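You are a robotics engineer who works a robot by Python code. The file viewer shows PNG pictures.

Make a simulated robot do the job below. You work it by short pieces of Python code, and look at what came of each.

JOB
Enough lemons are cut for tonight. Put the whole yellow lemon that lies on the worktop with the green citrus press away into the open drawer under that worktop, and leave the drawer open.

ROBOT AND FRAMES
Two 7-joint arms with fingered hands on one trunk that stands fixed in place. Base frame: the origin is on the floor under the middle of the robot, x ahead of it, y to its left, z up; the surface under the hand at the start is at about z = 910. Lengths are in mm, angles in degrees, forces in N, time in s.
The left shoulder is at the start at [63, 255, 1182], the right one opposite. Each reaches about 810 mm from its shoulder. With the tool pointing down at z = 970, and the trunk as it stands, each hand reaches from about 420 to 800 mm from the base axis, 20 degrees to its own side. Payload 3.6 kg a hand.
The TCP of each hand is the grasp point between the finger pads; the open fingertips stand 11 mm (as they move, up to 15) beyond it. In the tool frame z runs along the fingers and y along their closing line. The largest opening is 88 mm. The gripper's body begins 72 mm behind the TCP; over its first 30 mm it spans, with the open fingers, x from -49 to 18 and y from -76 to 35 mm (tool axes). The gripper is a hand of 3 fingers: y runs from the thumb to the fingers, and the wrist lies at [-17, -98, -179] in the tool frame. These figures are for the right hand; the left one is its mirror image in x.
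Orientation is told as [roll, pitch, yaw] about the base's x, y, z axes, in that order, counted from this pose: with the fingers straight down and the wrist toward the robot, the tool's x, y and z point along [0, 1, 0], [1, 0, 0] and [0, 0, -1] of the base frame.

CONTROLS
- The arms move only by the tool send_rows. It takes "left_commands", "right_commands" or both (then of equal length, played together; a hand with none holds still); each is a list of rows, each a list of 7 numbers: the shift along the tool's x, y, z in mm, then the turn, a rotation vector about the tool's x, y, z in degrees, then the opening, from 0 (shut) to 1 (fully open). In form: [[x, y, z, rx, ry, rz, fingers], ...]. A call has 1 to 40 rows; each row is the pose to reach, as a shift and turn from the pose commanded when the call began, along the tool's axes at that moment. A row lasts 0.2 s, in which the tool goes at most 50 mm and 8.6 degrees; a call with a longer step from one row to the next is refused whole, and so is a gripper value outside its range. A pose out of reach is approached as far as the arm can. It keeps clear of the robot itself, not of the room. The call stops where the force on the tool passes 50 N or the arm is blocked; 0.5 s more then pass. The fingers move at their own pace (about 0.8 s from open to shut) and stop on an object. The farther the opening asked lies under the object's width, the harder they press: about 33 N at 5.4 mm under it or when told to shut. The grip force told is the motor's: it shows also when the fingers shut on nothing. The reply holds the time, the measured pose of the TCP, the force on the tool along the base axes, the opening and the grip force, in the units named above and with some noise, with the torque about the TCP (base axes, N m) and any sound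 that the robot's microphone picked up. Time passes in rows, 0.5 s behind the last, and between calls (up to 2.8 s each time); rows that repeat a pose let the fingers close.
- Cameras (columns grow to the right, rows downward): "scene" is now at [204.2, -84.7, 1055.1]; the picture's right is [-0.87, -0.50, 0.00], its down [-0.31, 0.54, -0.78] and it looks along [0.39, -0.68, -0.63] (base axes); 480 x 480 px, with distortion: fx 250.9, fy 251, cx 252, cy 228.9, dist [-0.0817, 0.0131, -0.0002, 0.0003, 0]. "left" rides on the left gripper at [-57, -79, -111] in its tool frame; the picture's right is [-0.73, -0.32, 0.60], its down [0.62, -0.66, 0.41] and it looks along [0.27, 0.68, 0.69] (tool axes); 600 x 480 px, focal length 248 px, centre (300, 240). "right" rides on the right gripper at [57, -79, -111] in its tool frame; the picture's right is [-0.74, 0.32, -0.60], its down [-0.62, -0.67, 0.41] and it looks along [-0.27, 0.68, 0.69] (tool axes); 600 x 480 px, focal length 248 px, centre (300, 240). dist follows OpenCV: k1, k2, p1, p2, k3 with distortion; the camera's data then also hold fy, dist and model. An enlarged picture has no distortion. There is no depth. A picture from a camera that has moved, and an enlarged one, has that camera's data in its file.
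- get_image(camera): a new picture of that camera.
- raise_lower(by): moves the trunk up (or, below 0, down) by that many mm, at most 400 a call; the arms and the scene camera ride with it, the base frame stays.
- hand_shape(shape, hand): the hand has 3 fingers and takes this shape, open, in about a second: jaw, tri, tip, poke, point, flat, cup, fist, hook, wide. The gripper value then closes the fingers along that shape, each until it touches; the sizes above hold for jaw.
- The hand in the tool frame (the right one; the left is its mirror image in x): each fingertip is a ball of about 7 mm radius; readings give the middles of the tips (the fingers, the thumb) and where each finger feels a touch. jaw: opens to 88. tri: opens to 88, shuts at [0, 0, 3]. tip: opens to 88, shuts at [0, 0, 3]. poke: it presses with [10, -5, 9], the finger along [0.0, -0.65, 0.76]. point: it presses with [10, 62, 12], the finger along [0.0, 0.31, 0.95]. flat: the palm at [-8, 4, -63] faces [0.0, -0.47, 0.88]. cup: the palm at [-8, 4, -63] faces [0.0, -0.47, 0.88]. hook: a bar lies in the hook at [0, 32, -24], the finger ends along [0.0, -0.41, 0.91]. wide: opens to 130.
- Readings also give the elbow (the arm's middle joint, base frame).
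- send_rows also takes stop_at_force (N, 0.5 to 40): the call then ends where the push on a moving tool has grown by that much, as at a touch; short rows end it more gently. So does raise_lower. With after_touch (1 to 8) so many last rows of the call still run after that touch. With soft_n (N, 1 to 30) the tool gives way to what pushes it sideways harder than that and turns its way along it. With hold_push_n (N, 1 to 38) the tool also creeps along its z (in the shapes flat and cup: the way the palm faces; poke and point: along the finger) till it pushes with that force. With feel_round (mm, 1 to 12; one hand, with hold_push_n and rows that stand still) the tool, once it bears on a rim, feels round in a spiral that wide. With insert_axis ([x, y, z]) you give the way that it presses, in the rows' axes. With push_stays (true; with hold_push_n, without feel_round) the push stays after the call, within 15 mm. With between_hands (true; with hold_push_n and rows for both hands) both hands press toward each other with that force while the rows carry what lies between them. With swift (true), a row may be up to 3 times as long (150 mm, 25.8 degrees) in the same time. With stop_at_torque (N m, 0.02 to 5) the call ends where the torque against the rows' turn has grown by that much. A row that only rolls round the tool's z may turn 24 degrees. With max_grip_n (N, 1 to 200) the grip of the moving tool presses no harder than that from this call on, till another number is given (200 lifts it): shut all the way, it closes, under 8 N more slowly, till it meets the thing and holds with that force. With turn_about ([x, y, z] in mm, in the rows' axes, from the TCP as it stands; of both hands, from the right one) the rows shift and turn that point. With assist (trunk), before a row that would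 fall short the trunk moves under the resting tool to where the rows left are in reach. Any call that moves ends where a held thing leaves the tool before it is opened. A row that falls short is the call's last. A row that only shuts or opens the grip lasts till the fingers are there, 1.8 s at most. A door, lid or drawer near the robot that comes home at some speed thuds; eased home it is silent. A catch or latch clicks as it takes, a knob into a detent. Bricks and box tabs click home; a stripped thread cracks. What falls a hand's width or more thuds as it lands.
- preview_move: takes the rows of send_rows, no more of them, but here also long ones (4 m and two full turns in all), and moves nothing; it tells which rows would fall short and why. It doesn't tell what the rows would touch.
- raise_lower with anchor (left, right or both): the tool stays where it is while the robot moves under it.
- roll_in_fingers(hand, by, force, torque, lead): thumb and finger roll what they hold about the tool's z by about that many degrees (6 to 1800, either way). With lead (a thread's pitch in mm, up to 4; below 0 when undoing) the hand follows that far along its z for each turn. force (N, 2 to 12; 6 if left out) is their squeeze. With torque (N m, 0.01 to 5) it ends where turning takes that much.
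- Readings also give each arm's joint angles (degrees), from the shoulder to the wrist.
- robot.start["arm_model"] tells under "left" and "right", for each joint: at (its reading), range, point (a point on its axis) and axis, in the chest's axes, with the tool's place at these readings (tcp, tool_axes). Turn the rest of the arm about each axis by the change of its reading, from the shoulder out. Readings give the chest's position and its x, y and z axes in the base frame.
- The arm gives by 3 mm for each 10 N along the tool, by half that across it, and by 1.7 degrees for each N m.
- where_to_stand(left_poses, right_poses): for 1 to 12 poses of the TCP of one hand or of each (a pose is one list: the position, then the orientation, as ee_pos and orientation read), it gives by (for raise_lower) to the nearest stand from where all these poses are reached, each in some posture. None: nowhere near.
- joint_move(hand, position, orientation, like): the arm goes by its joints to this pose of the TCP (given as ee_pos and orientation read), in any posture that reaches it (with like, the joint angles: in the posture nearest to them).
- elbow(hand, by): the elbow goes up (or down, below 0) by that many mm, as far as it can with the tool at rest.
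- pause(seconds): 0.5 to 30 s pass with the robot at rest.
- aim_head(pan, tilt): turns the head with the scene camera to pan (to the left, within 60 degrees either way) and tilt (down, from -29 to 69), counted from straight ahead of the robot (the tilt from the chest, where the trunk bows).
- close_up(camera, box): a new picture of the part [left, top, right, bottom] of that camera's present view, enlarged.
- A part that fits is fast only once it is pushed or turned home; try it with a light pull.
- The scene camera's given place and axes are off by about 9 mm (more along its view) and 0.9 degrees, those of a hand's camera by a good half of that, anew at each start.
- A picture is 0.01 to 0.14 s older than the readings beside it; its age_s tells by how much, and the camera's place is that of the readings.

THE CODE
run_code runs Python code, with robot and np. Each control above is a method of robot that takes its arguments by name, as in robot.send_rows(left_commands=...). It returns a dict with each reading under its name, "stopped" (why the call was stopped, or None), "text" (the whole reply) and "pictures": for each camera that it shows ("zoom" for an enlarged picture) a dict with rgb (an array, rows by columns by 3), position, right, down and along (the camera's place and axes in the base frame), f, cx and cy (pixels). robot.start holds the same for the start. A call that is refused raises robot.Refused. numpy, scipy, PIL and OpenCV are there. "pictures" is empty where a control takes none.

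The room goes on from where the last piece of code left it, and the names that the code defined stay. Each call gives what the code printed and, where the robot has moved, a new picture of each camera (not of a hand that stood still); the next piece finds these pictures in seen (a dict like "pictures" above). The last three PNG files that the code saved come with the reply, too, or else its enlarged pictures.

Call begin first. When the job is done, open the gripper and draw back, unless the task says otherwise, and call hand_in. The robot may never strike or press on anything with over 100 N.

Request:
begin()

```text
The code runs in /workdir/runs/start0.
t: 0.0
left_ee_pos: [406.3, -77.5, 1238.4]
left_orientation: [0.1, 0.0, 0.1]
left_force: [0.0, -0.4, -0.1]
left_wrist_torque: [-0.01, 0.02, -0.02]
left_opening: 87.6
left_gripper_force: 0.0
left_shape: jaw
left_fingertips: [[-9.4, 51.3, 2.7], [10.7, 51.0, 2.7], [0.4, -51.5, 1.1]]
left_joint angles: [117.4, -4.5, -65.2, 91.3, 72.9, -115.4, 88.4]
left_elbow: [345.9, 205.3, 1302.5]
right_ee_pos: [362.4, -443.2, 1150.8]
right_orientation: [0.0, 0.0, 0.1]
right_force: [0.7, -0.1, 0.5]
right_wrist_torque: [0.0, 0.0, 0.01]
right_opening: 87.8
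right_gripper_force: 0.0
right_shape: jaw
right_fingertips: [[10.3, 51.0, 2.7], [-9.8, 50.3, 3.5], [0.2, -51.5, 0.7]]
right_joint angles: [1.0, 77.6, 48.5, 126.8, 85.8, -99.8, 27.5]
right_elbow: [76.9, -562.3, 1134.8]
trunk travel left (down, up): [-325.0, 432.0]
chest position: [46.4, -0.8, 1183.2]
chest axes: [[0.9936, 0.0006, -0.1131], [-0.0004, 1.0, 0.0016], [0.1131, -0.0016, 0.9936]]
head pan, tilt: [-60.2, 38.7]
at 0 s; pictures: scene, right, left
```

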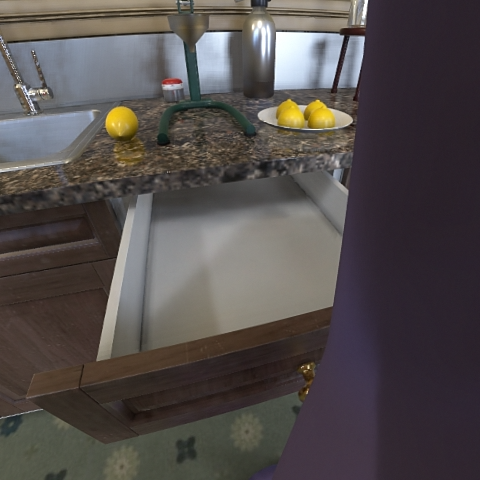

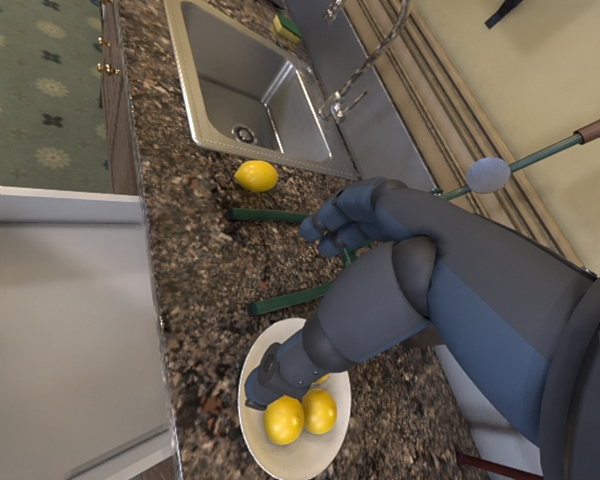

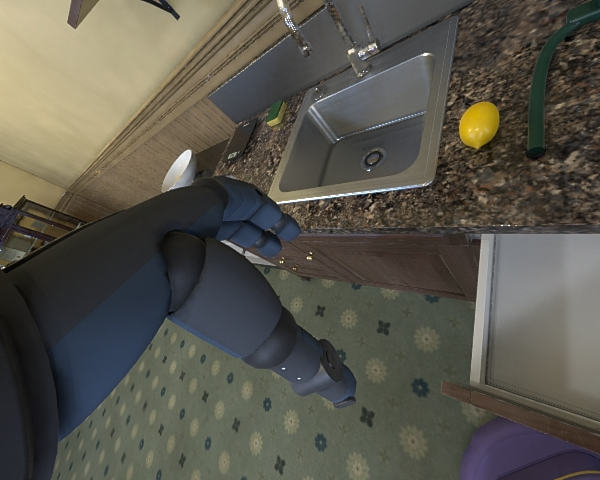

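```python
s=robot.start
print(s.keys())
for k,v in s['pictures'].items():
    print(k,{a:(b if a!='rgb' else b.shape) for a,b in v.items()})
print(s['arm_model'])
r=robot.close_up(camera='scene',box=[60,50,220,210])
r=robot.close_up(camera='right',box=[190,110,350,270])
r=robot.close_up(camera='left',box=[420,50,580,210])
```

```text
dict_keys(['stopped', 'text', 't', 'left_ee_pos', 'left_orientation', 'left_force', 'left_wrist_torque', 'left_opening', 'left_gripper_force', 'left_shape', 'left_fingertips', 'left_joint angles', 'left_elbow', 'right_ee_pos', 'right_orientation', 'right_force', 'right_wrist_torque', 'right_opening', 'right_gripper_force', 'right_shape', 'right_fingertips', 'right_joint angles', 'right_elbow', 'trunk travel left (down, up)', 'chest position', 'chest axes', 'head pan, tilt', 'pictures', 'arm_model'])
scene {'position': array([ 204.2,  -84.7, 1055.1]), 'right': array([-0.8672, -0.4979,  0.0015]), 'down': array([-0.3134,  0.5435, -0.7787]), 'along': array([ 0.3869, -0.6758, -0.6274]), 'f': 250.9, 'cx': 252.0, 'cy': 228.9, 'fy': 251.0, 'dist': array([-0.0817,  0.0131, -0.0002,  0.0003,  0.    ]), 'model': 'radial', 'age_s': 0.075, 'rgb': (480, 480, 3)}
right {'position': array([ 284.6, -385.7, 1261.3]), 'right': array([ 0.3202, -0.7346,  0.5982]), 'down': array([-0.6651, -0.6239, -0.4103]), 'along': array([ 0.6746, -0.2665, -0.6884]), 'f': 248.4, 'cx': 300.0, 'cy': 240.0, 'age_s': 0.103, 'rgb': (480, 600, 3)}
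left {'position': array([ 327.1, -136.3, 1349.2]), 'right': array([-0.3175, -0.7345, -0.5998]), 'down': array([-0.6668,  0.6227, -0.4095]), 'along': array([ 0.6742,  0.2699, -0.6875]), 'f': 248.4, 'cx': 300.0, 'cy': 240.0, 'age_s': 0.097, 'rgb': (480, 600, 3)}
{'left': {'at': [117.39, -4.49, -65.2, 91.3, 72.85, -115.4, 88.38], 'range': [[-66.0, 170.0], [-23.0, 147.0], [-147.0, 147.0], [2.0, 144.0], [-164.0, 164.0], [-115.0, 115.0], [-172.0, 172.0]], 'point': [[16.8, 188.5, 0.3], [16.8, 256.5, 0.2], [99.5, 249.2, 43.3], [285.1, 205.9, 154.0], [285.1, 119.9, 198.1], [230.9, -56.8, 262.7], [268.8, -56.9, 222.9]], 'axis': [[-0.0002, -1.0, 0.0016], [-0.4625, 0.0015, 0.8866], [-0.8839, 0.0777, -0.4612], [0.3906, -0.4196, -0.8194], [0.2772, 0.9024, -0.33], [-0.7237, -0.0299, -0.6895], [-0.6898, 0.0012, 0.724]], 'slides': [False, False, False, False, False, False, False], 'tcp': [348.7, -73.9, 96.2], 'tool_axes': [[-0.0003, 1.0, -0.0019], [0.9933, 0.0005, 0.1152], [0.1152, -0.0019, -0.9933]]}, 'right': {'at': [1.04, 77.59, 48.47, 126.8, 85.83, -99.77, 27.5], 'range': [[-66.0, 170.0], [-23.0, 147.0], [-147.0, 147.0], [2.0, 144.0], [-164.0, 164.0], [-115.0, 115.0], [-172.0, 172.0]], 'point': [[16.7, -184.7, 0.9], [16.7, -252.7, 1.0], [17.1, -344.1, -19.0], [36.9, -562.2, -43.8], [95.9, -545.6, 31.0], [196.9, -456.1, 172.8], [234.9, -456.1, 133.0]], 'axis': [[-0.0002, -1.0, 0.0016], [-0.9998, 0.0001, -0.0208], [0.0043, -0.977, -0.2133], [-0.762, -0.1413, 0.632], [0.5159, 0.4573, 0.7243], [0.335, -0.8859, 0.3207], [0.6894, -0.0015, -0.7244]], 'slides': [False, False, False, False, False, False, False], 'tcp': [314.6, -439.7, 6.2], 'tool_axes': [[-0.0007, 1.0, -0.0028], [0.9934, 0.001, 0.1146], [0.1146, -0.0027, -0.9934]]}}
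at 0 s; pictures: 002_zoom.png, 003_zoom.png, 004_zoom.png
```

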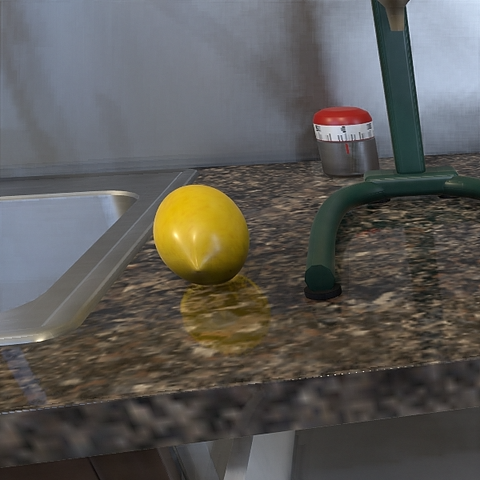

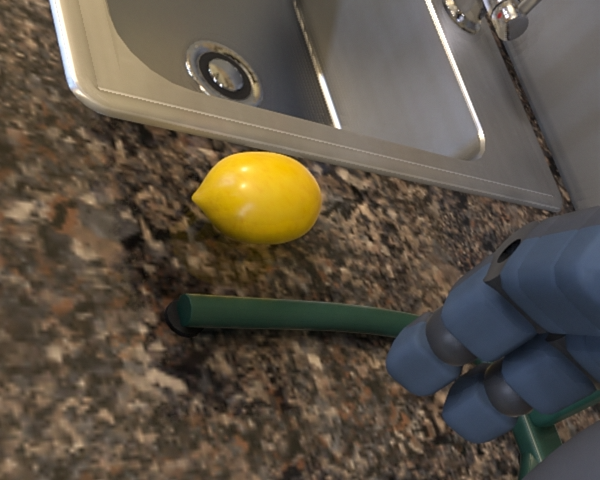

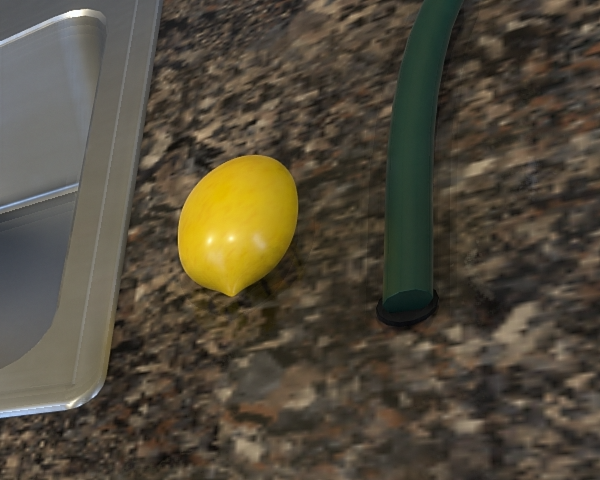

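```python
import cv2
from PIL import Image
from scipy.spatial.transform import Rotation as Rot
def ray(p,u,v):
    if p.get('dist') is not None and np.any(p.get('dist')):
        K=np.array([[p['f'],0,p['cx']],[0,p.get('fy',p['f']),p['cy']],[0,0,1]])
        x,y=cv2.undistortPoints(np.array([[[u,v]]],float),K,np.array(p['dist']))[0,0]
    else:
        x=(u-p['cx'])/p['f'];y=(v-p['cy'])/p['f']
    d=np.array(p['right'])*x+np.array(p['down'])*y+np.array(p['along'])
    return np.array(p['position'],float),d/np.linalg.norm(d)
def tri(*rs):
    A=np.zeros((3,3));b=np.zeros(3)
    for o,d in rs:
        M=np.eye(3)-np.outer(d,d);A+=M;b+=M@o
    X=np.linalg.solve(A,b)
    return X.round(1),[round(np.linalg.norm(np.cross(X-o,d)),1) for o,d in rs]
def atz(p,u,v,z):
    o,d=ray(p,u,v);return (o+d*(z-o[2])/d[2]).round(1)
def proj(p,X):
    d=np.array(X,float)-p['position'];c=np.array([d@p['right'],d@p['down'],d@p['along']])
    if p.get('dist') is not None and np.any(p.get('dist')):
        K=np.array([[p['f'],0,p['cx']],[0,p.get('fy',p['f']),p['cy']],[0,0,1]])
        return cv2.projectPoints(c[None],np.zeros(3),np.zeros(3),K,np.array(p['dist']))[0][0,0].round(1)
    return np.array([p['cx']+p['f']*c[0]/c[2],p['cy']+p['f']*c[1]/c[2]]).round(1)
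P0=s['pictures'];S,R,L=P0['scene'],P0['right'],P0['left']
def yellow(p,box):
    im=p['rgb'];h=cv2.cvtColor(im,cv2.COLOR_RGB2HSV)
    m=((h[...,0]>15)&(h[...,0]<35)&(h[...,1]>150)&(h[...,2]>120)).astype(np.uint8)
    mm=np.zeros_like(m);mm[box[1]:box[3],box[0]:box[2]]=m[box[1]:box[3],box[0]:box[2]]
    cs,_=cv2.findContours(mm,cv2.RETR_EXTERNAL,cv2.CHAIN_APPROX_NONE)
    c=max(cs,key=cv2.contourArea)
    return cv2.fitEllipse(cv2.convexHull(c)),c
e=[yellow(S,[100,100,145,140])[0],yellow(R,[225,150,290,200])[0],yellow(L,[450,90,510,160])[0]]
print(e)
print('lemon',tri(ray(S,*e[0][0]),ray(R,*e[1][0]),ray(L,*e[2][0])))
print('lemon RL',tri(ray(R,*e[1][0]),ray(L,*e[2][0])))
print('tip',tri(ray(S,120.5,135),ray(R,234,177.5),ray(L,477,150)))
print('foot',tri(ray(S,163.5,142),ray(R,229,214),ray(L,535,155)))
print('drawer front inner corner',tri(ray(S,97,361),ray(L,471,385)))
print('drawer front left',tri(ray(S,33,374),ray(L,443,382)))
for n,p in P0.items():
    Image.fromarray(p['rgb']).resize((p['rgb'].shape[1]*2,p['rgb'].shape[0]*2),Image.LANCZOS).save(n+'_big.png')
```

```text
[((120.33519744873047, 121.4085464477539), (27.886863708496094, 31.991792678833008), 53.525604248046875), ((256.3110656738281, 173.69956970214844), (27.240089416503906, 43.57164764404297), 98.41422271728516), ((478.5535583496094, 123.94879913330078), (36.9139404296875, 48.887638092041016), 31.24474334716797)]
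lemon (array([ 663.9, -377.7,  931.7]), [np.float64(6.7), np.float64(6.6), np.float64(5.2)])
lemon RL (array([ 653.2, -372.9,  946.9]), [np.float64(2.0), np.float64(2.0)])
tip (array([ 633.1, -349.7,  916. ]), [np.float64(5.3), np.float64(4.1), np.float64(2.5)])
foot (array([ 565.7, -386.9,  903.7]), [np.float64(6.2), np.float64(6.3), np.float64(3.9)])
drawer front inner corner (array([351.1, -91.5, 855.8]), [np.float64(2.3), np.float64(2.3)])
drawer front left (array([368.4, -60.9, 874.2]), [np.float64(0.7), np.float64(0.7)])
at 0 s; pictures: scene_big.png, right_big.png, left_big.png
```

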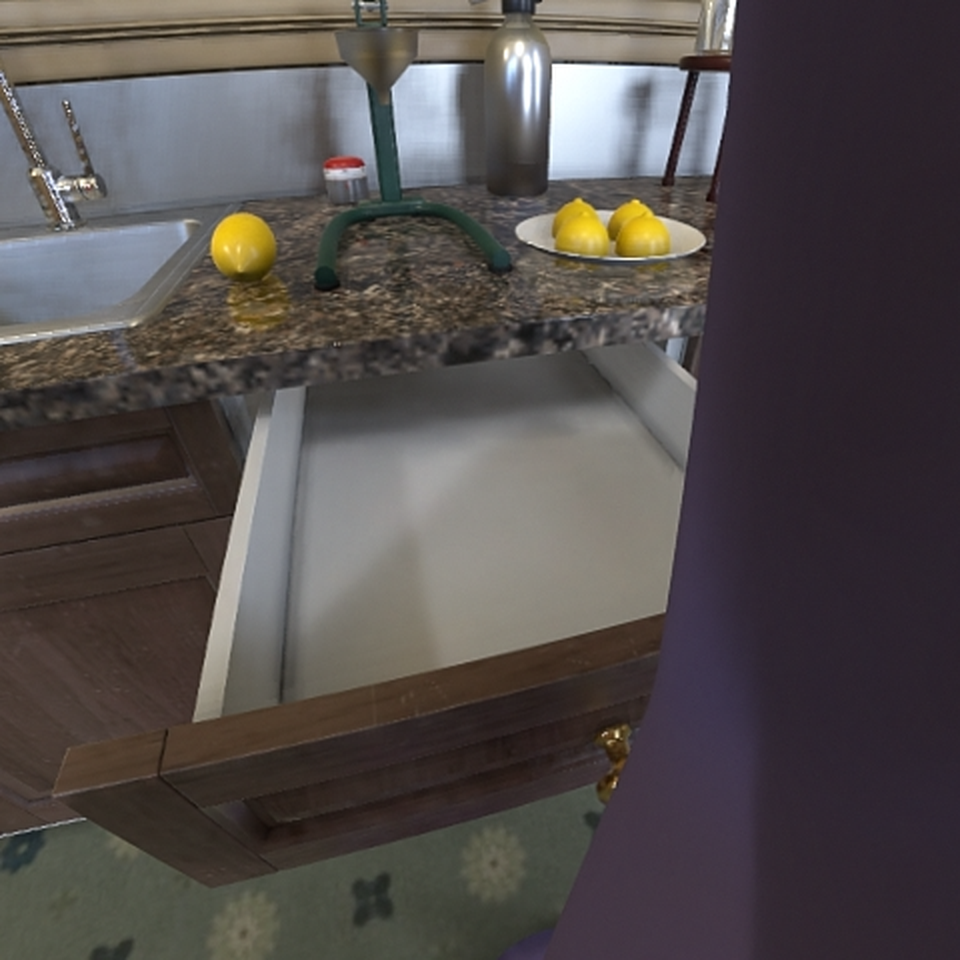

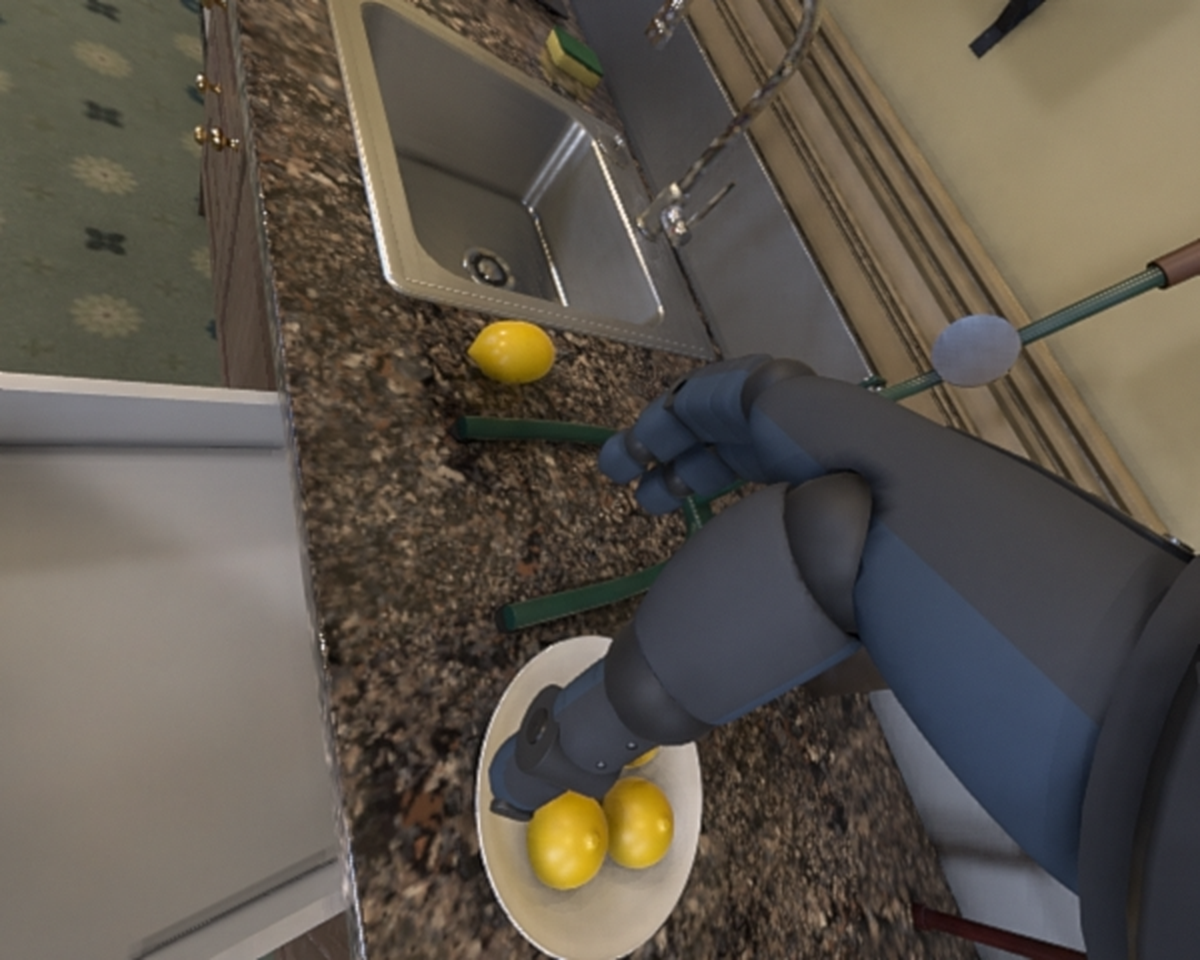

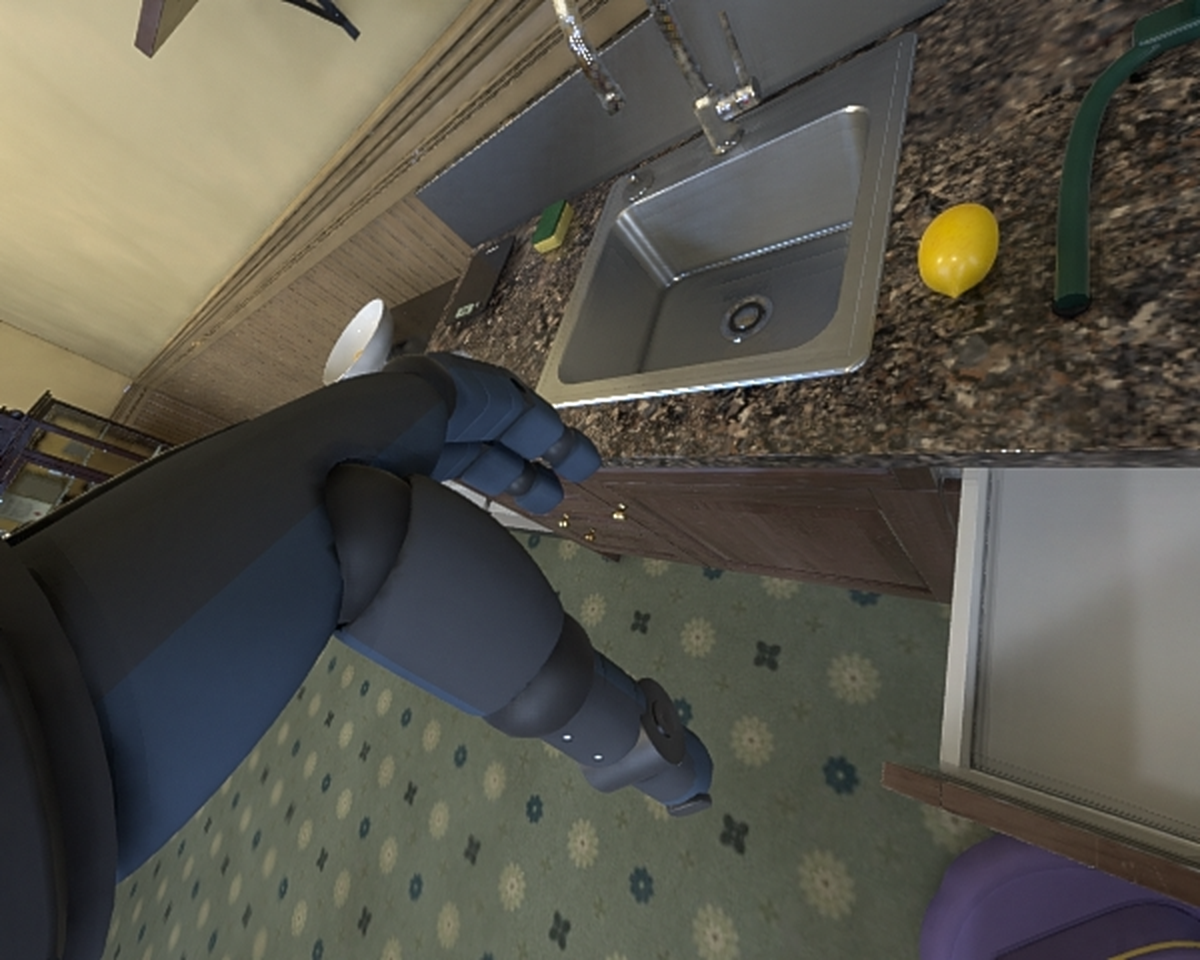

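```python
for nm,p,pts,z in [('edgeL',L,[(310,229),(480,226),(595,225)],910),('edgeR',R,[(125,60),(143,195),(160,322),(178,470)],910),
 ('drawer left top L',L,[(482,234),(471,383)],856),('drawer left top R',R,[(138,197),(1,187)],856),('drawer left top S',S,[(130,208),(97,360)],856),
 ('front top inner S',S,[(35,373),(330,308)],874),('front top inner L',L,[(443,382),(598,428)],874),
 ('drawer right top R',R,[(172,452),(100,480)],856),('drawer right top S',S,[(325,171),(347,189)],856),
 ('pressfoot R',R,[(230,215),(252,309)],915),('sink corner R',R,[(196,143),(358,178)],912),('sink corner L',L,[(432,184),(458,17)],912),('plate',R,[(238,385),(290,318),(350,400)],930)]:
    print(nm,[atz(p,u,v,z) for u,v in pts])
print('floor corner', tri(ray(S,141,350),ray(L,487,383)))
print('funnel', tri(ray(S,188,20),ray(R,489,175)))
imgs=[]
for pan,tilt in [(-30,10),(20,15),(60,15)]:
    r=robot.aim_head(pan=pan,tilt=tilt)
    p=robot.get_image(camera='scene')['pictures']['scene'];imgs.append(p['rgb'])
Image.fromarray(np.hstack(imgs)).save('pano.png')
r=robot.aim_head(pan=-38,tilt=30)
print(r['text'])
```

```text
edgeL [array([764.7,  -1.6, 910. ]), array([ 519.6, -255.2,  910. ]), array([ 434.9, -340.7,  910. ])]
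edgeR [array([687.1, -81.7, 910. ]), array([ 494.5, -275.6,  910. ]), array([ 367.7, -403.4,  910. ]), array([ 259.2, -510.4,  910. ])]
drawer left top L [array([ 529.2, -261.4,  856. ]), array([353.6, -91. , 856. ])]
drawer left top R [array([ 518.3, -256.7,  856. ]), array([ 416.9, -155.3,  856. ])]
drawer left top S [array([ 503.2, -252.9,  856. ]), array([351. , -94.3, 856. ])]
front top inner S [array([367.9, -62.7, 874. ]), array([ 206.8, -220.9,  874. ])]
front top inner L [array([368.4, -60.1, 874. ]), array([ 268.6, -175. ,  874. ])]
drawer right top R [array([ 267.1, -512.2,  856. ]), array([ 226.2, -457.6,  856. ])]
drawer right top S [array([ 295.8, -509. ,  856. ]), array([ 245.7, -463.7,  856. ])]
pressfoot R [array([ 561.1, -384.3,  915. ]), array([ 446.1, -498.1,  915. ])]
sink corner R [array([ 643.6, -258. ,  912. ]), array([1001. , -606.6,  912. ])]
sink corner L [array([ 640.8, -261.1,  912. ]), array([ 994.6, -607.7,  912. ])]
plate [array([ 348.1, -523.3,  930. ]), array([ 462.9, -556.1,  930. ]), array([ 408.3, -710.6,  930. ])]
floor corner (array([ 343.4, -115.4,  834.7]), [np.float64(7.9), np.float64(7.9)])
funnel (array([ 805.4, -729.8, 1147.2]), [np.float64(57.7), np.float64(57.7)])
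t: 6.3
left_ee_pos: [405.8, -77.5, 1238.2]
left_orientation: [0.1, 0.1, 0.1]
left_force: [-0.2, -0.6, 0.0]
left_wrist_torque: [0.01, 0.04, 0.0]
left_opening: 87.6
left_gripper_force: 0.0
left_shape: jaw
left_fingertips: [[-9.4, 51.3, 2.7], [10.7, 51.0, 2.7], [0.4, -51.5, 1.1]]
left_joint angles: [117.4, -4.5, -65.2, 91.3, 72.9, -115.5, 88.5]
left_elbow: [345.9, 205.3, 1302.5]
right_ee_pos: [362.3, -443.6, 1150.6]
right_orientation: [0.1, 0.0, 0.1]
right_force: [0.0, -0.6, -0.3]
right_wrist_torque: [0.0, 0.02, -0.03]
right_opening: 87.8
right_gripper_force: 0.1
right_shape: jaw
right_fingertips: [[10.3, 51.0, 2.7], [-9.8, 50.3, 3.5], [0.2, -51.5, 0.7]]
right_joint angles: [1.0, 77.6, 48.4, 126.7, 85.9, -99.8, 27.4]
right_elbow: [76.9, -562.3, 1134.8]
trunk travel left (down, up): [-325.0, 432.0]
chest position: [46.4, -0.8, 1183.2]
chest axes: [[0.9936, 0.0002, -0.1131], [0.0, 1.0, 0.0016], [0.1131, -0.0016, 0.9936]]
head pan, tilt: [-38.0, 29.9]
at 6 s; pictures: scene, pano.png
```

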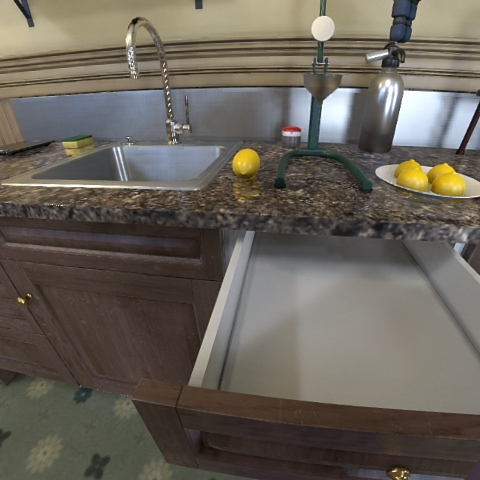

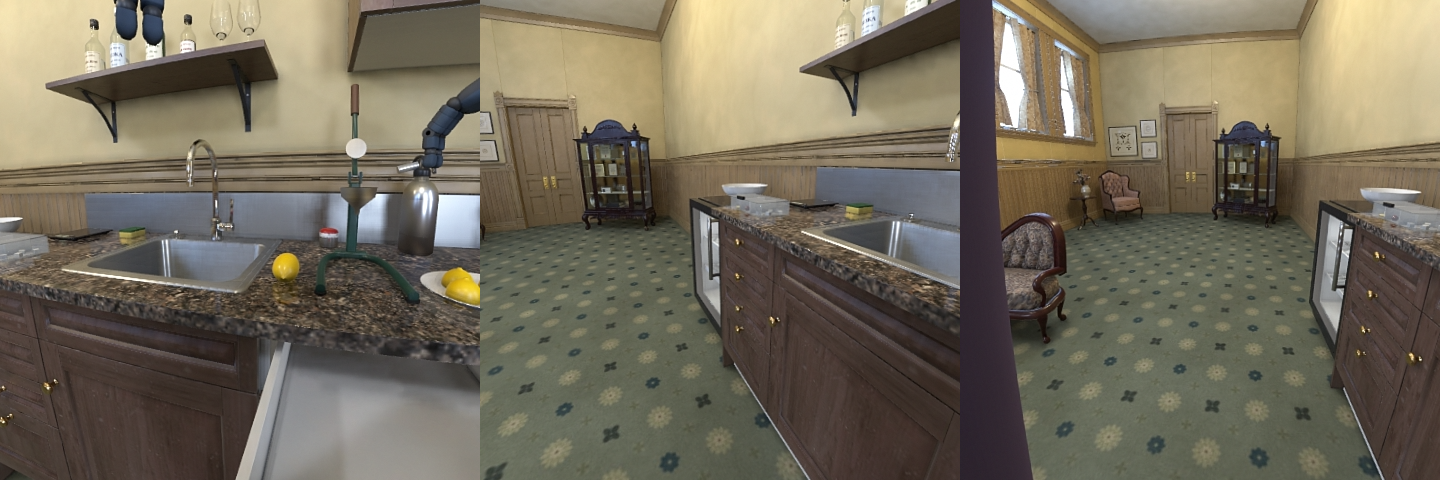

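```python
S2=seen['scene']
nv=np.array([1,-1,0])/2**.5; av=np.array([1,1,0])/2**.5; zv=np.array([0,0,1.])
def NA(X): X=np.array(X,float);return np.array([X@nv,X@av,X[2]]).round(1)
def XY(n,a,z): return n*nv+a*av+z*zv
print(S2['position'])
for nm,rs in [('disc',[ray(S2,322.5,28),ray(R,488,175)]),('colbase',[ray(S2,313,150),ray(L,590,14)]),('footL',[ray(S2,280,185),ray(R,229,214),ray(L,535,155)]),('footR',[ray(S2,367,189),ray(R,252,309)]),
  ('lemon',[ray(S2,246,163),ray(R,256,176),ray(L,479,125)]),('lemonRL',[ray(R,256,176),ray(L,479,125)]),('tipRL',[ray(R,234.3,176.8),ray(L,477,148.5)]),('footRL',[ray(R,229,214),ray(L,535,154)]),('sinkcornerRL',[ray(R,358,179),ray(L,458,17)])]:
    X,er=tri(*rs);print(nm,X,NA(X),er)
R0=np.array([[0,1,0],[1,0,0],[0,0,-1.]]).T
def Rof(o): return Rot.from_euler('xyz',o,degrees=True).as_matrix()@R0
def Oof(M): return Rot.from_matrix(M@R0.T).as_euler('xyz',degrees=True)
def Rg(tilt,yaw=45,side=0):
    # closing along direction yaw, fingers tilted toward the tool's -x (into the worktop for yaw 45)
    M=Rof([0,0,yaw]); M=M@Rot.from_euler('y',-tilt,degrees=True).as_matrix()@Rot.from_euler('x',-side,degrees=True).as_matrix()
    return M
st={'r':r}
def cur(h='right'):
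    r=st['r'];return np.array(r[h+'_ee_pos'],float),Rof(r[h+'_orientation'])
def rows_to(way,g,h='right',step=30,astep=6,start=None):
    p0,M0=start or cur(h);rows=[];p,M=p0,M0
    for q,N in way:
        q=np.array(q,float);rv=Rot.from_matrix(M.T@N).as_rotvec()
        k=max(1,int(np.ceil(max(np.linalg.norm(q-p)/step,np.degrees(np.linalg.norm(rv))/astep))))
        for i in range(1,k+1):
            pi=p+(q-p)*i/k;Mi=M@Rot.from_rotvec(rv*i/k).as_matrix()
            rows.append([*(M0.T@(pi-p0)),*Rot.from_matrix(M0.T@Mi).as_rotvec(degrees=True),g])
        p,M=q,N
    return [[float(round(x,3)) for x in r_] for r_ in rows]
print(Rg(30).round(2),Oof(Rg(30)))
lem=XY(728,198,940)
for t in (0,20,35):
    M=Rg(t)
    way=[(XY(600,120,1120),M),(lem-M[:,2]*100,M),(lem,M),(lem+zv*100,M),(XY(440,40,1040),Rg(0,20)),(XY(440,40,815),Rg(0,20))]
    rows=rows_to(way,1,step=60,astep=15)
    print(t,len(rows),robot.preview_move(right_commands=rows)['text'])
```

```text
[ 236.6  -64.2 1070.2]
disc [ 714.9 -649.2 1206.8] [ 964.6   46.5 1206.8] [np.float64(4.8), np.float64(4.8)]
colbase [ 712.8 -643.9  909.1] [959.3  48.7 909.1] [np.float64(11.5), np.float64(11.5)]
footL [ 564.6 -385.4  906.9] [671.8 126.7 906.9] [np.float64(4.3), np.float64(4.4), np.float64(3.5)]
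footR [ 449.5 -501.9  904.1] [672.7 -37.1 904.1] [np.float64(1.6), np.float64(1.6)]
lemon [ 663.3 -378.3  929.5] [736.5 201.5 929.5] [np.float64(4.7), np.float64(4.5), np.float64(4.8)]
lemonRL [ 655.5 -375.1  940.6] [728.7 198.3 940.6] [np.float64(2.4), np.float64(2.4)]
tipRL [ 629.5 -347.1  926.2] [690.6 199.7 926.2] [np.float64(1.6), np.float64(1.6)]
footRL [ 558.9 -382.4  920.1] [665.6 124.8 920.1] [np.float64(1.2), np.float64(1.2)]
sinkcornerRL [ 993.1 -606.7  913.3] [1131.2  273.2  913.3] [np.float64(0.3), np.float64(0.3)]
[[-0.61  0.71  0.35]
 [ 0.61  0.71 -0.35]
 [-0.5   0.   -0.87]] [-30.   0.  45.]
0 21 right hand would fall short: row 17, 18, 19, 20, 21 (row 17: joint 4 at its end (1 is at the shoulder); short by 33.0 mm and 2.0 degrees; another posture of the arm reaches the last pose; with assist the robot looks for a place from which the rows are in reach)
right fingertips at the last pose, as now bent (base frame): [[383.0, -255.0, 813.0], [389.0, -274.0, 813.0], [290.0, -300.0, 815.0]]
20 21 right hand would fall short: row 17, 18, 19, 20, 21 (row 17: joint 4 at its end (1 is at the shoulder); short by 38.0 mm and 4.0 degrees; another posture of the arm reaches the last pose; with assist the robot looks for a place from which the rows are in reach)
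right fingertips at the last pose, as now bent (base frame): [[383.0, -255.0, 813.0], [389.0, -274.0, 813.0], [290.0, -300.0, 815.0]]
35 21 right hand would fall short: row 17, 18, 19, 20, 21 (row 17: joint 4 at its end (1 is at the shoulder); short by 44.0 mm and 6.0 degrees; another posture of the arm reaches the last pose; with assist the robot looks for a place from which the rows are in reach)
right fingertips at the last pose, as now bent (base frame): [[383.0, -255.0, 813.0], [389.0, -274.0, 813.0], [290.0, -300.0, 815.0]]
at 6 s; pictures: scene
```

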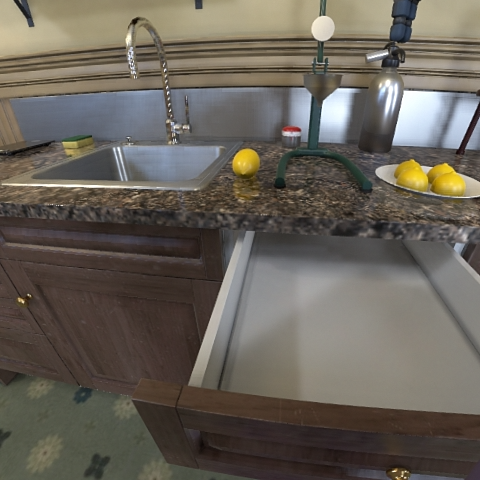

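```python
def show(r,h='right'):
    print('stopped',r['stopped'],'| t',r['t'],'| pos',r[h+'_ee_pos'],NA(r[h+'_ee_pos']),'ori',r[h+'_orientation'],'F',r[h+'_force'],'open',r[h+'_opening'],'grip',r[h+'_gripper_force'],'q',r[h+'_joint angles'],'elbow',NA(r[h+'_elbow']))
def go(way,g,h='right',step=30,astep=6,hold=1,**kw):
    rows=rows_to(way,g,h,step,astep);rows+= [rows[-1]]*hold
    r=robot.send_rows(**{h+'_commands':rows},**kw);st['r']=r;show(r,h);return r
M=Rg(20)
r=go([(XY(600,120,1120),M),(lem-M[:,2]*110,M)],1,hold=2)
print(r['text'])
```

```text
stopped None | t 10.7 | pos [625.7, -348.5, 1043.8] [ 688.9  196.  1043.8] ori [-20.1, -0.2, 45.1] F [0.0, -0.3, -0.2] open 87.8 grip 0.0 q [-49.0, 131.0, 43.5, 86.4, 108.6, -32.5, -23.6] elbow [ 517.5 -158.6 1288.4]
t: 10.7
left_ee_pos: [406.4, -77.7, 1238.7]
left_orientation: [0.1, 0.1, 0.0]
left_force: [0.7, 0.0, -0.4]
left_mean force: [0.0, -0.37, 0.13]
left_wrist_torque: [0.01, -0.03, 0.0]
left_opening: 87.6
left_gripper_force: 0.1
left_shape: jaw
left_fingertips: [[-9.4, 51.3, 2.7], [10.7, 51.0, 2.7], [0.4, -51.5, 1.1]]
left_joint angles: [117.5, -4.6, -65.1, 91.2, 72.9, -115.5, 88.4]
left_elbow: [347.8, 202.7, 1303.9]
right_ee_pos: [625.7, -348.5, 1043.8]
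right_orientation: [-20.1, -0.2, 45.1]
right_force: [0.0, -0.3, -0.2]
right_mean force: [0.07, -0.06, -0.11]
right_wrist_torque: [0.02, -0.02, 0.0]
right_opening: 87.8
right_gripper_force: 0.0
right_shape: jaw
right_fingertips: [[10.3, 51.0, 2.7], [-9.8, 50.3, 3.5], [0.2, -51.5, 0.7]]
right_joint angles: [-49.0, 131.0, 43.5, 86.4, 108.6, -32.5, -23.6]
right_elbow: [253.8, -478.1, 1288.4]
right joints allow a turn about the tool's z of: [0.0, -60.0]
trunk travel left (down, up): [-325.0, 432.0]
chest position: [47.1, -1.7, 1182.7]
chest axes: [[0.9935, 0.0002, -0.1138], [0.0, 1.0, 0.0013], [0.1138, -0.0013, 0.9935]]
head pan, tilt: [-38.0, 29.9]
at 11 s; pictures: scene, right
```

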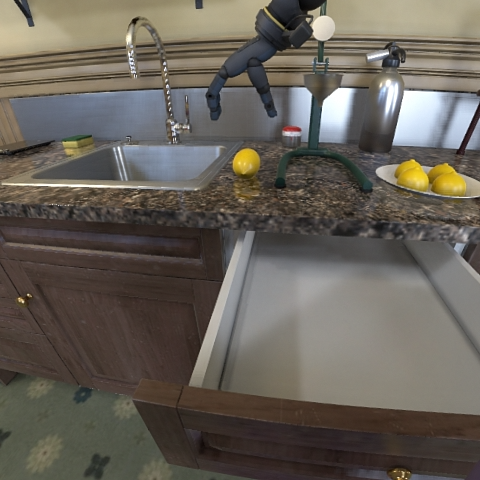

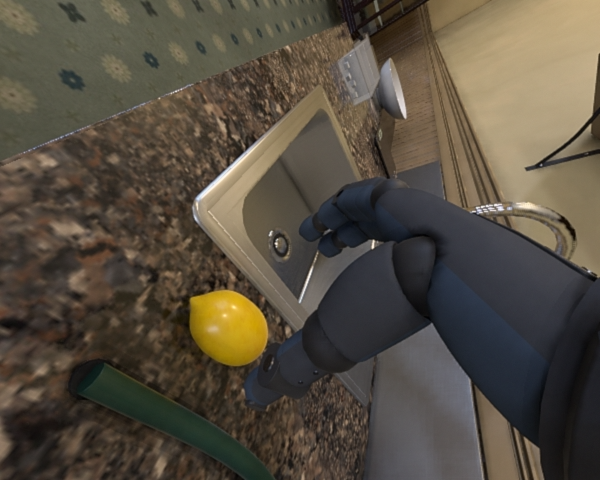

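```python
R2=seen['right']
from scipy.optimize import least_squares
def outline(p,box):
    h=cv2.cvtColor(p['rgb'],cv2.COLOR_RGB2HSV)
    m=((h[...,0]>15)&(h[...,0]<35)&(h[...,1]>175)&(h[...,2]>85)).astype(np.uint8)
    mm=np.zeros_like(m);mm[box[1]:box[3],box[0]:box[2]]=m[box[1]:box[3],box[0]:box[2]]
    mm=cv2.morphologyEx(mm,cv2.MORPH_OPEN,np.ones((3,3),np.uint8))
    cs,_=cv2.findContours(mm,cv2.RETR_EXTERNAL,cv2.CHAIN_APPROX_NONE)
    return cv2.convexHull(max(cs,key=cv2.contourArea))[:,0].astype(float)
views=[(R,outline(R,[225,150,290,200])),(L,outline(L,[450,90,510,160])),(R2,outline(R2,[180,280,280,375]))]
rays=[[ray(p,u,v) for u,v in c] for p,c in views]
def res(x):
    c=x[:3];Q=Rot.from_euler('zy',[0,0]).as_matrix();Q=Rot.from_euler('ZY',[x[5],x[6]],degrees=True).as_matrix()
    D=np.diag([1/x[3],1/x[4],1/x[4]])@Q.T;out=[]
    for rs in rays:
        for o,d in rs:
            oo=D@(o-c);dd=D@d;dd/=np.linalg.norm(dd)
            out.append((np.linalg.norm(np.cross(oo,dd))-1)*x[4])
    return out
f=least_squares(res,[655,-375,940,36,28,-45,0],loss='soft_l1')
print(f.x.round(1),NA(f.x[:3]),np.std(f.fun))
X,er=tri(ray(R2,190.5,298),ray(R,234.3,176.8),ray(L,477,148.5));print('tip',NA(X),er)
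X,er=tri(ray(R2,88,376),ray(R,229,214),ray(L,535,151));print('foot',NA(X),er)
X,er=tri(ray(R2,195,211),ray(R,195,142),ray(L,432,184));print('sink',NA(X),er)
print([NA(atz(R2,u,v,928)) for u,v in [(105,361),(160,390),(220,425),(262,462)]])
ims=[]
for p,c in views:
    im=p['rgb'].copy();u,v=c.mean(0).astype(int)
    cr=cv2.resize(im[v-60:v+60,u-60:u+60],None,fx=4,fy=4,interpolation=cv2.INTER_CUBIC)
    cv2.polylines(cr,[((c-[u-60,v-60]+.5)*4).astype(np.int32)],True,(255,0,0),1);ims.append(cr)
Image.fromarray(np.hstack(ims)).save('fit.png')
```

```text
[ 658.  -377.2  939.4   41.6   27.3  -43.5   -3.3] [732.  198.6 939.4] 1.3456756852121263
tip [691.  199.8 925.9] [np.float64(0.4), np.float64(1.8), np.float64(1.5)]
foot [668.4 124.9 921.3] [np.float64(1.5), np.float64(4.2), np.float64(2.8)]
sink [640.  271.2 912.1] [np.float64(5.6), np.float64(5.0), np.float64(3.0)]
[array([669.6, 134.8, 928. ]), array([714.5, 135.9, 928. ]), array([782.3, 135.5, 928. ]), array([852.9, 127. , 928. ])]
at 11 s; pictures: fit.png
```

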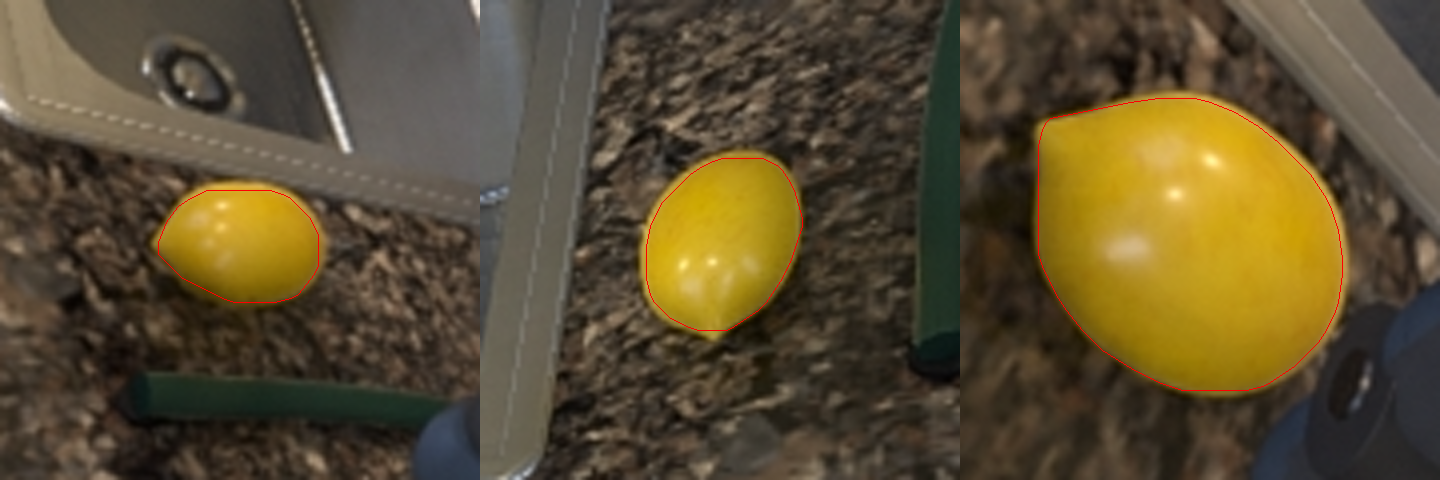

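```python
lem=XY(733,200,939)
M=Rg(20,46)
r=go([(lem-M[:,2]*45,M)],0.9,step=15,hold=2,stop_at_force=5)
print(r['right_fingertips'])
robot.close_up(camera='scene',box=[180,80,320,220])
robot.close_up(camera='left',box=[410,30,590,190]);
```

```text
stopped None | t 14.1 | pos [648.4, -365.0, 981.6] [716.6 200.4 981.6] ori [-19.7, 0.2, 46.0] F [0.3, -0.5, -0.2] open 78.3 grip 0.1 q [-61.4, 132.3, 47.9, 77.2, 113.2, -28.6, -34.0] elbow [ 529.7 -138.1 1248.2]
[[9.2, 46.7, 4.3], [-9.5, 47.0, 3.8], [-0.5, -47.7, 1.9]]
at 14 s; pictures: scene, right, 020_zoom.png, 021_zoom.png
```

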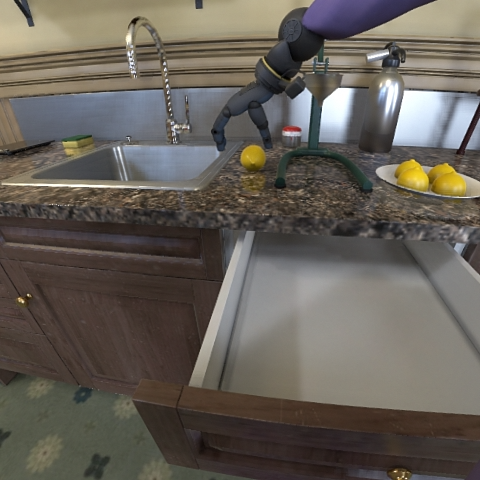

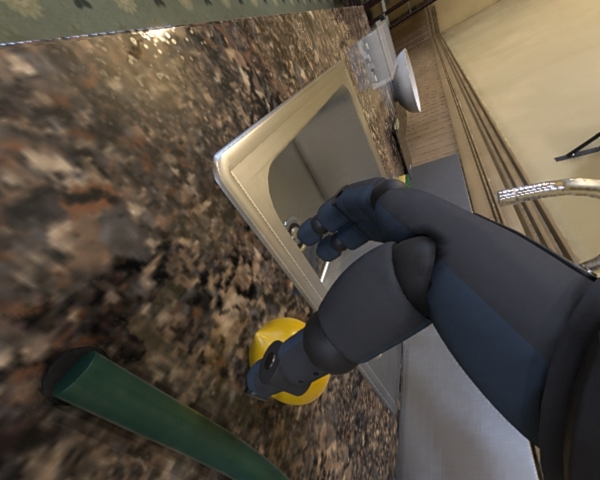

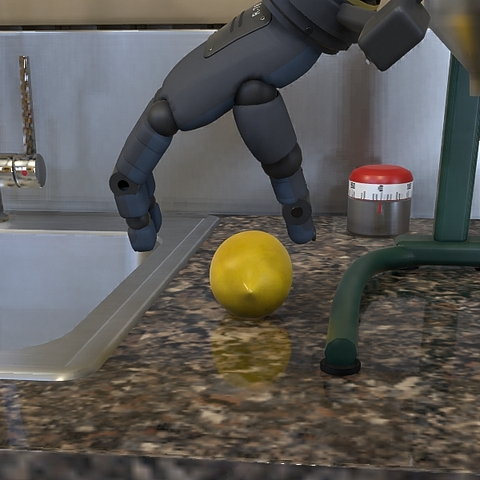

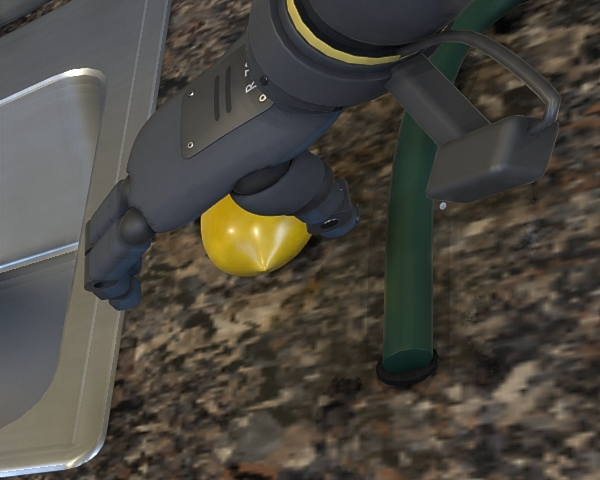

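```python
A={c:robot.get_image(camera=c)['pictures'][c] for c in ('scene','left','right')}
r=robot.pause(seconds=2);st['r']=r
B={c:robot.get_image(camera=c)['pictures'][c] for c in ('scene','left','right')}
for D in (S2,seen['scene'],A['scene'],B['scene']):
    c=outline(D,[225,135,275,178]);print(c.min(0),c.max(0))
print(r['text'])
M=Rg(20,46)
r=go([(lem-M[:,2]*120,M)],0.9,step=20,hold=2)
robot.close_up(camera='scene',box=[180,80,320,220])
robot.close_up(camera='left',box=[410,30,590,190]);
```

```text
[234. 150.] [258. 174.]
[242. 146.] [263. 166.]
[242. 146.] [263. 166.]
[242. 146.] [263. 166.]
t: 16.1
left_ee_pos: [406.4, -77.7, 1238.7]
left_orientation: [0.1, 0.1, 0.0]
left_force: [0.2, -0.3, 0.2]
left_mean force: [-0.13, 0.05, -0.07]
left_wrist_torque: [-0.02, 0.0, 0.02]
left_opening: 87.6
left_gripper_force: 0.1
left_shape: jaw
left_fingertips: [[-9.4, 51.3, 2.7], [10.7, 51.0, 2.7], [0.4, -51.5, 1.1]]
left_joint angles: [117.5, -4.6, -65.1, 91.2, 72.9, -115.6, 88.4]
left_elbow: [345.6, 203.3, 1306.3]
right_ee_pos: [648.5, -365.0, 981.7]
right_orientation: [-19.7, 0.1, 46.0]
right_force: [0.1, 0.0, 0.0]
right_mean force: [-0.11, -0.11, -0.1]
right_wrist_torque: [0.02, 0.01, 0.02]
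right_opening: 78.3
right_gripper_force: 0.1
right_shape: jaw
right_fingertips: [[9.2, 46.7, 4.3], [-9.5, 47.0, 3.8], [-0.5, -47.7, 1.9]]
right_joint angles: [-61.4, 132.3, 47.9, 77.2, 113.2, -28.6, -34.0]
right_elbow: [276.9, -472.2, 1248.2]
trunk travel left (down, up): [-325.0, 432.0]
chest position: [47.2, -1.8, 1182.7]
chest axes: [[0.9935, 0.0001, -0.114], [0.0, 1.0, 0.0013], [0.114, -0.0013, 0.9935]]
head pan, tilt: [-38.0, 29.9]
stopped None | t 17.3 | pos [631.6, -348.7, 1052.7] [ 693.2  200.  1052.7] ori [-20.4, 0.1, 46.0] F [-0.7, 0.0, -0.9] open 78.3 grip 0.0 q [-49.7, 131.2, 45.7, 84.6, 110.1, -34.6, -26.4] elbow [ 517.6 -155.1 1289.4]
at 17 s; pictures: scene, right, 031_zoom.png, 032_zoom.png
```

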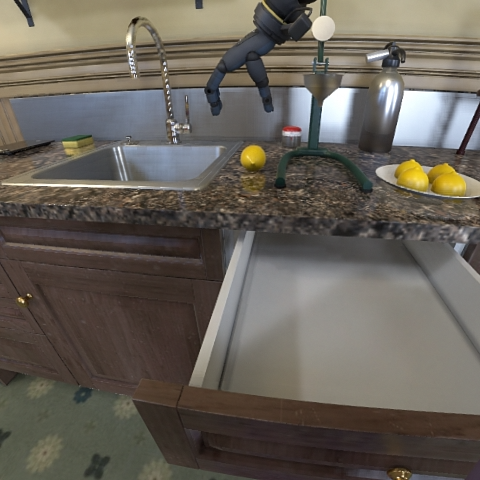

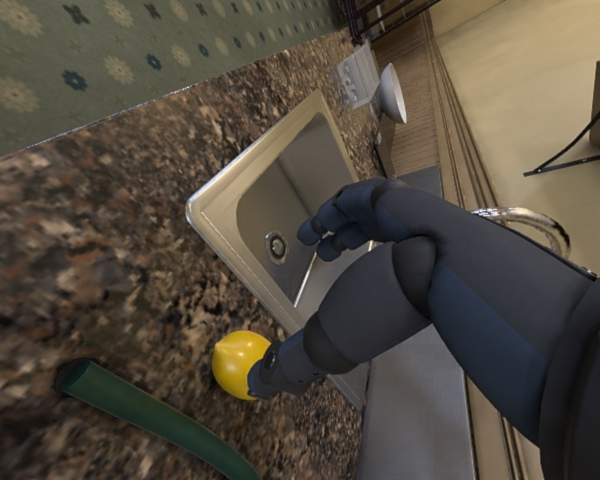

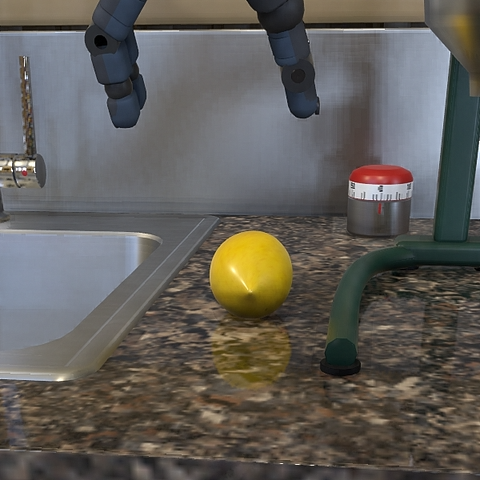

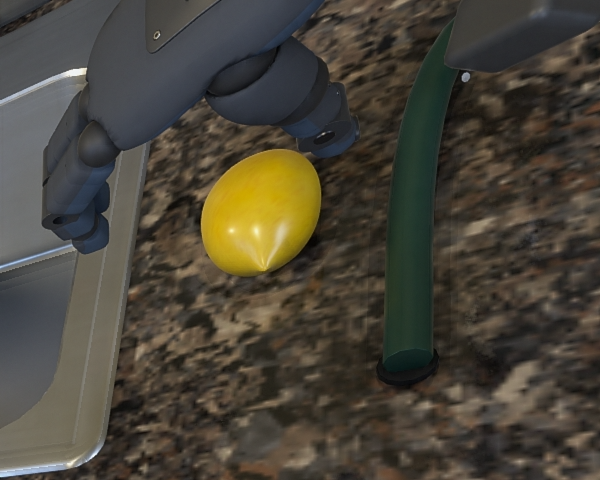

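```python
L3=robot.get_image(camera='left')['pictures']['left'];R3=robot.get_image(camera='right')['pictures']['right']
cL=outline(L3,[460,65,520,135]);cR=outline(R3,[200,320,280,410])
cR=cR[cR[:,0]<247]
print(len(cL),len(cR),cL.min(0),cL.max(0))
rays=[[ray(L3,u,v) for u,v in cL],[ray(R3,u,v) for u,v in cR]]
f2=least_squares(lambda x:res([x[0],x[1],x[2],41.6,27.3,x[3],x[4]]),[680,-410,940,-45,0],loss='soft_l1')
print(f2.x.round(1),NA(f2.x[:3]),np.std(f2.fun))
X,er=tri(ray(R3,216,346),ray(L3,410+263*.3,30+269*160/533*1.0+0));print('tip?',NA(X),er)
print(NA(atz(L3,*((cL.min(0)+cL.max(0))/2),940)))
z=robot.close_up(camera='left',box=[450,60,530,140])['pictures']['zoom']
z2=robot.close_up(camera='right',box=[190,310,290,410])['pictures']['zoom']
```

```text
24 15 [468.  81.] [505. 120.]
[ 693.2 -421.3  937.2  -36.     3.2] [788.1 192.3 937.2] 1.1861216639775898
tip? [723.9 179.  969.3] [np.float64(5.2), np.float64(5.2)]
[786.4 192.1 940. ]
at 17 s; pictures: 036_zoom.png, 037_zoom.png
```

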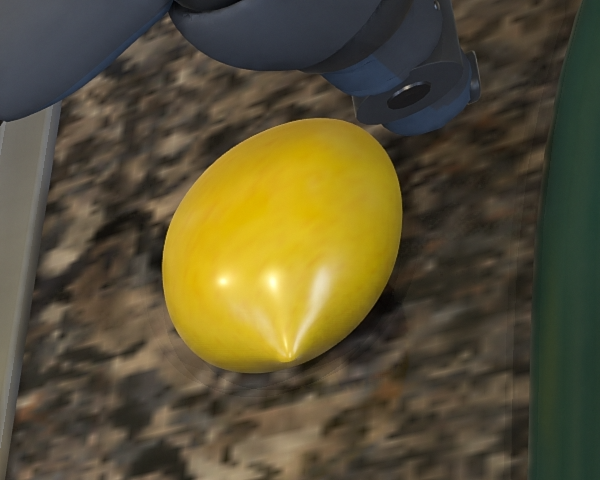

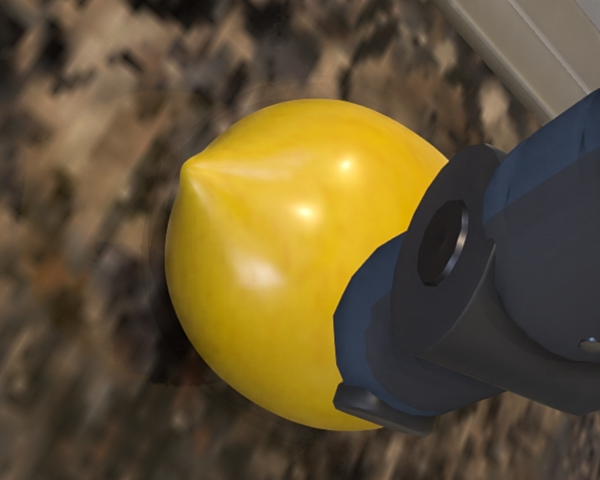

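```python
X,er=tri(ray(z,288,357),ray(z2,186,168));print('tip',NA(X),er)
pl,Ml=cur('left')
way=[(pl+np.array([40,30,0]),Rof([0,0,-35]))]
pv=robot.preview_move(left_commands=rows_to(way,1,'left'));print(pv['text'])
M=Rg(25,48);lem=XY(787,192,939)
print(robot.preview_move(right_commands=rows_to([(lem-M[:,2]*100,M),(lem,M)],.9))['text'])
if 'fall short' not in pv['text']:
    r=go(way,1,'left',hold=2)
```

```text
tip [744.7 187.  934.6] [np.float64(0.8), np.float64(0.8)]
every row is in reach
left fingertips at the last pose, as now bent (base frame): [[481.0, -84.0, 1235.0], [493.0, -68.0, 1235.0], [403.0, -17.0, 1237.0]]
right hand would fall short: row 6 (row 6: joint 1, 5 at its end (1 is at the shoulder); short by 4.0 mm and 0.0 degrees; another posture of the arm reaches the last pose; with assist the robot looks for a place from which the rows are in reach)
right fingertips at the last pose, as now bent (base frame): [[717.0, -381.0, 930.0], [731.0, -393.0, 938.0], [660.0, -457.0, 936.0]]
stopped None | t 19.8 | pos [446.2, -46.4, 1238.0] [ 348.3  282.7 1238. ] ori [0.0, -0.2, -35.0] F [-0.5, -0.7, -0.2] open 87.6 grip 0.1 q [115.2, 10.7, -67.3, 94.5, 81.8, -90.6, 50.4] elbow [  47.7  452.5 1295.3]
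at 20 s; pictures: scene, left
```

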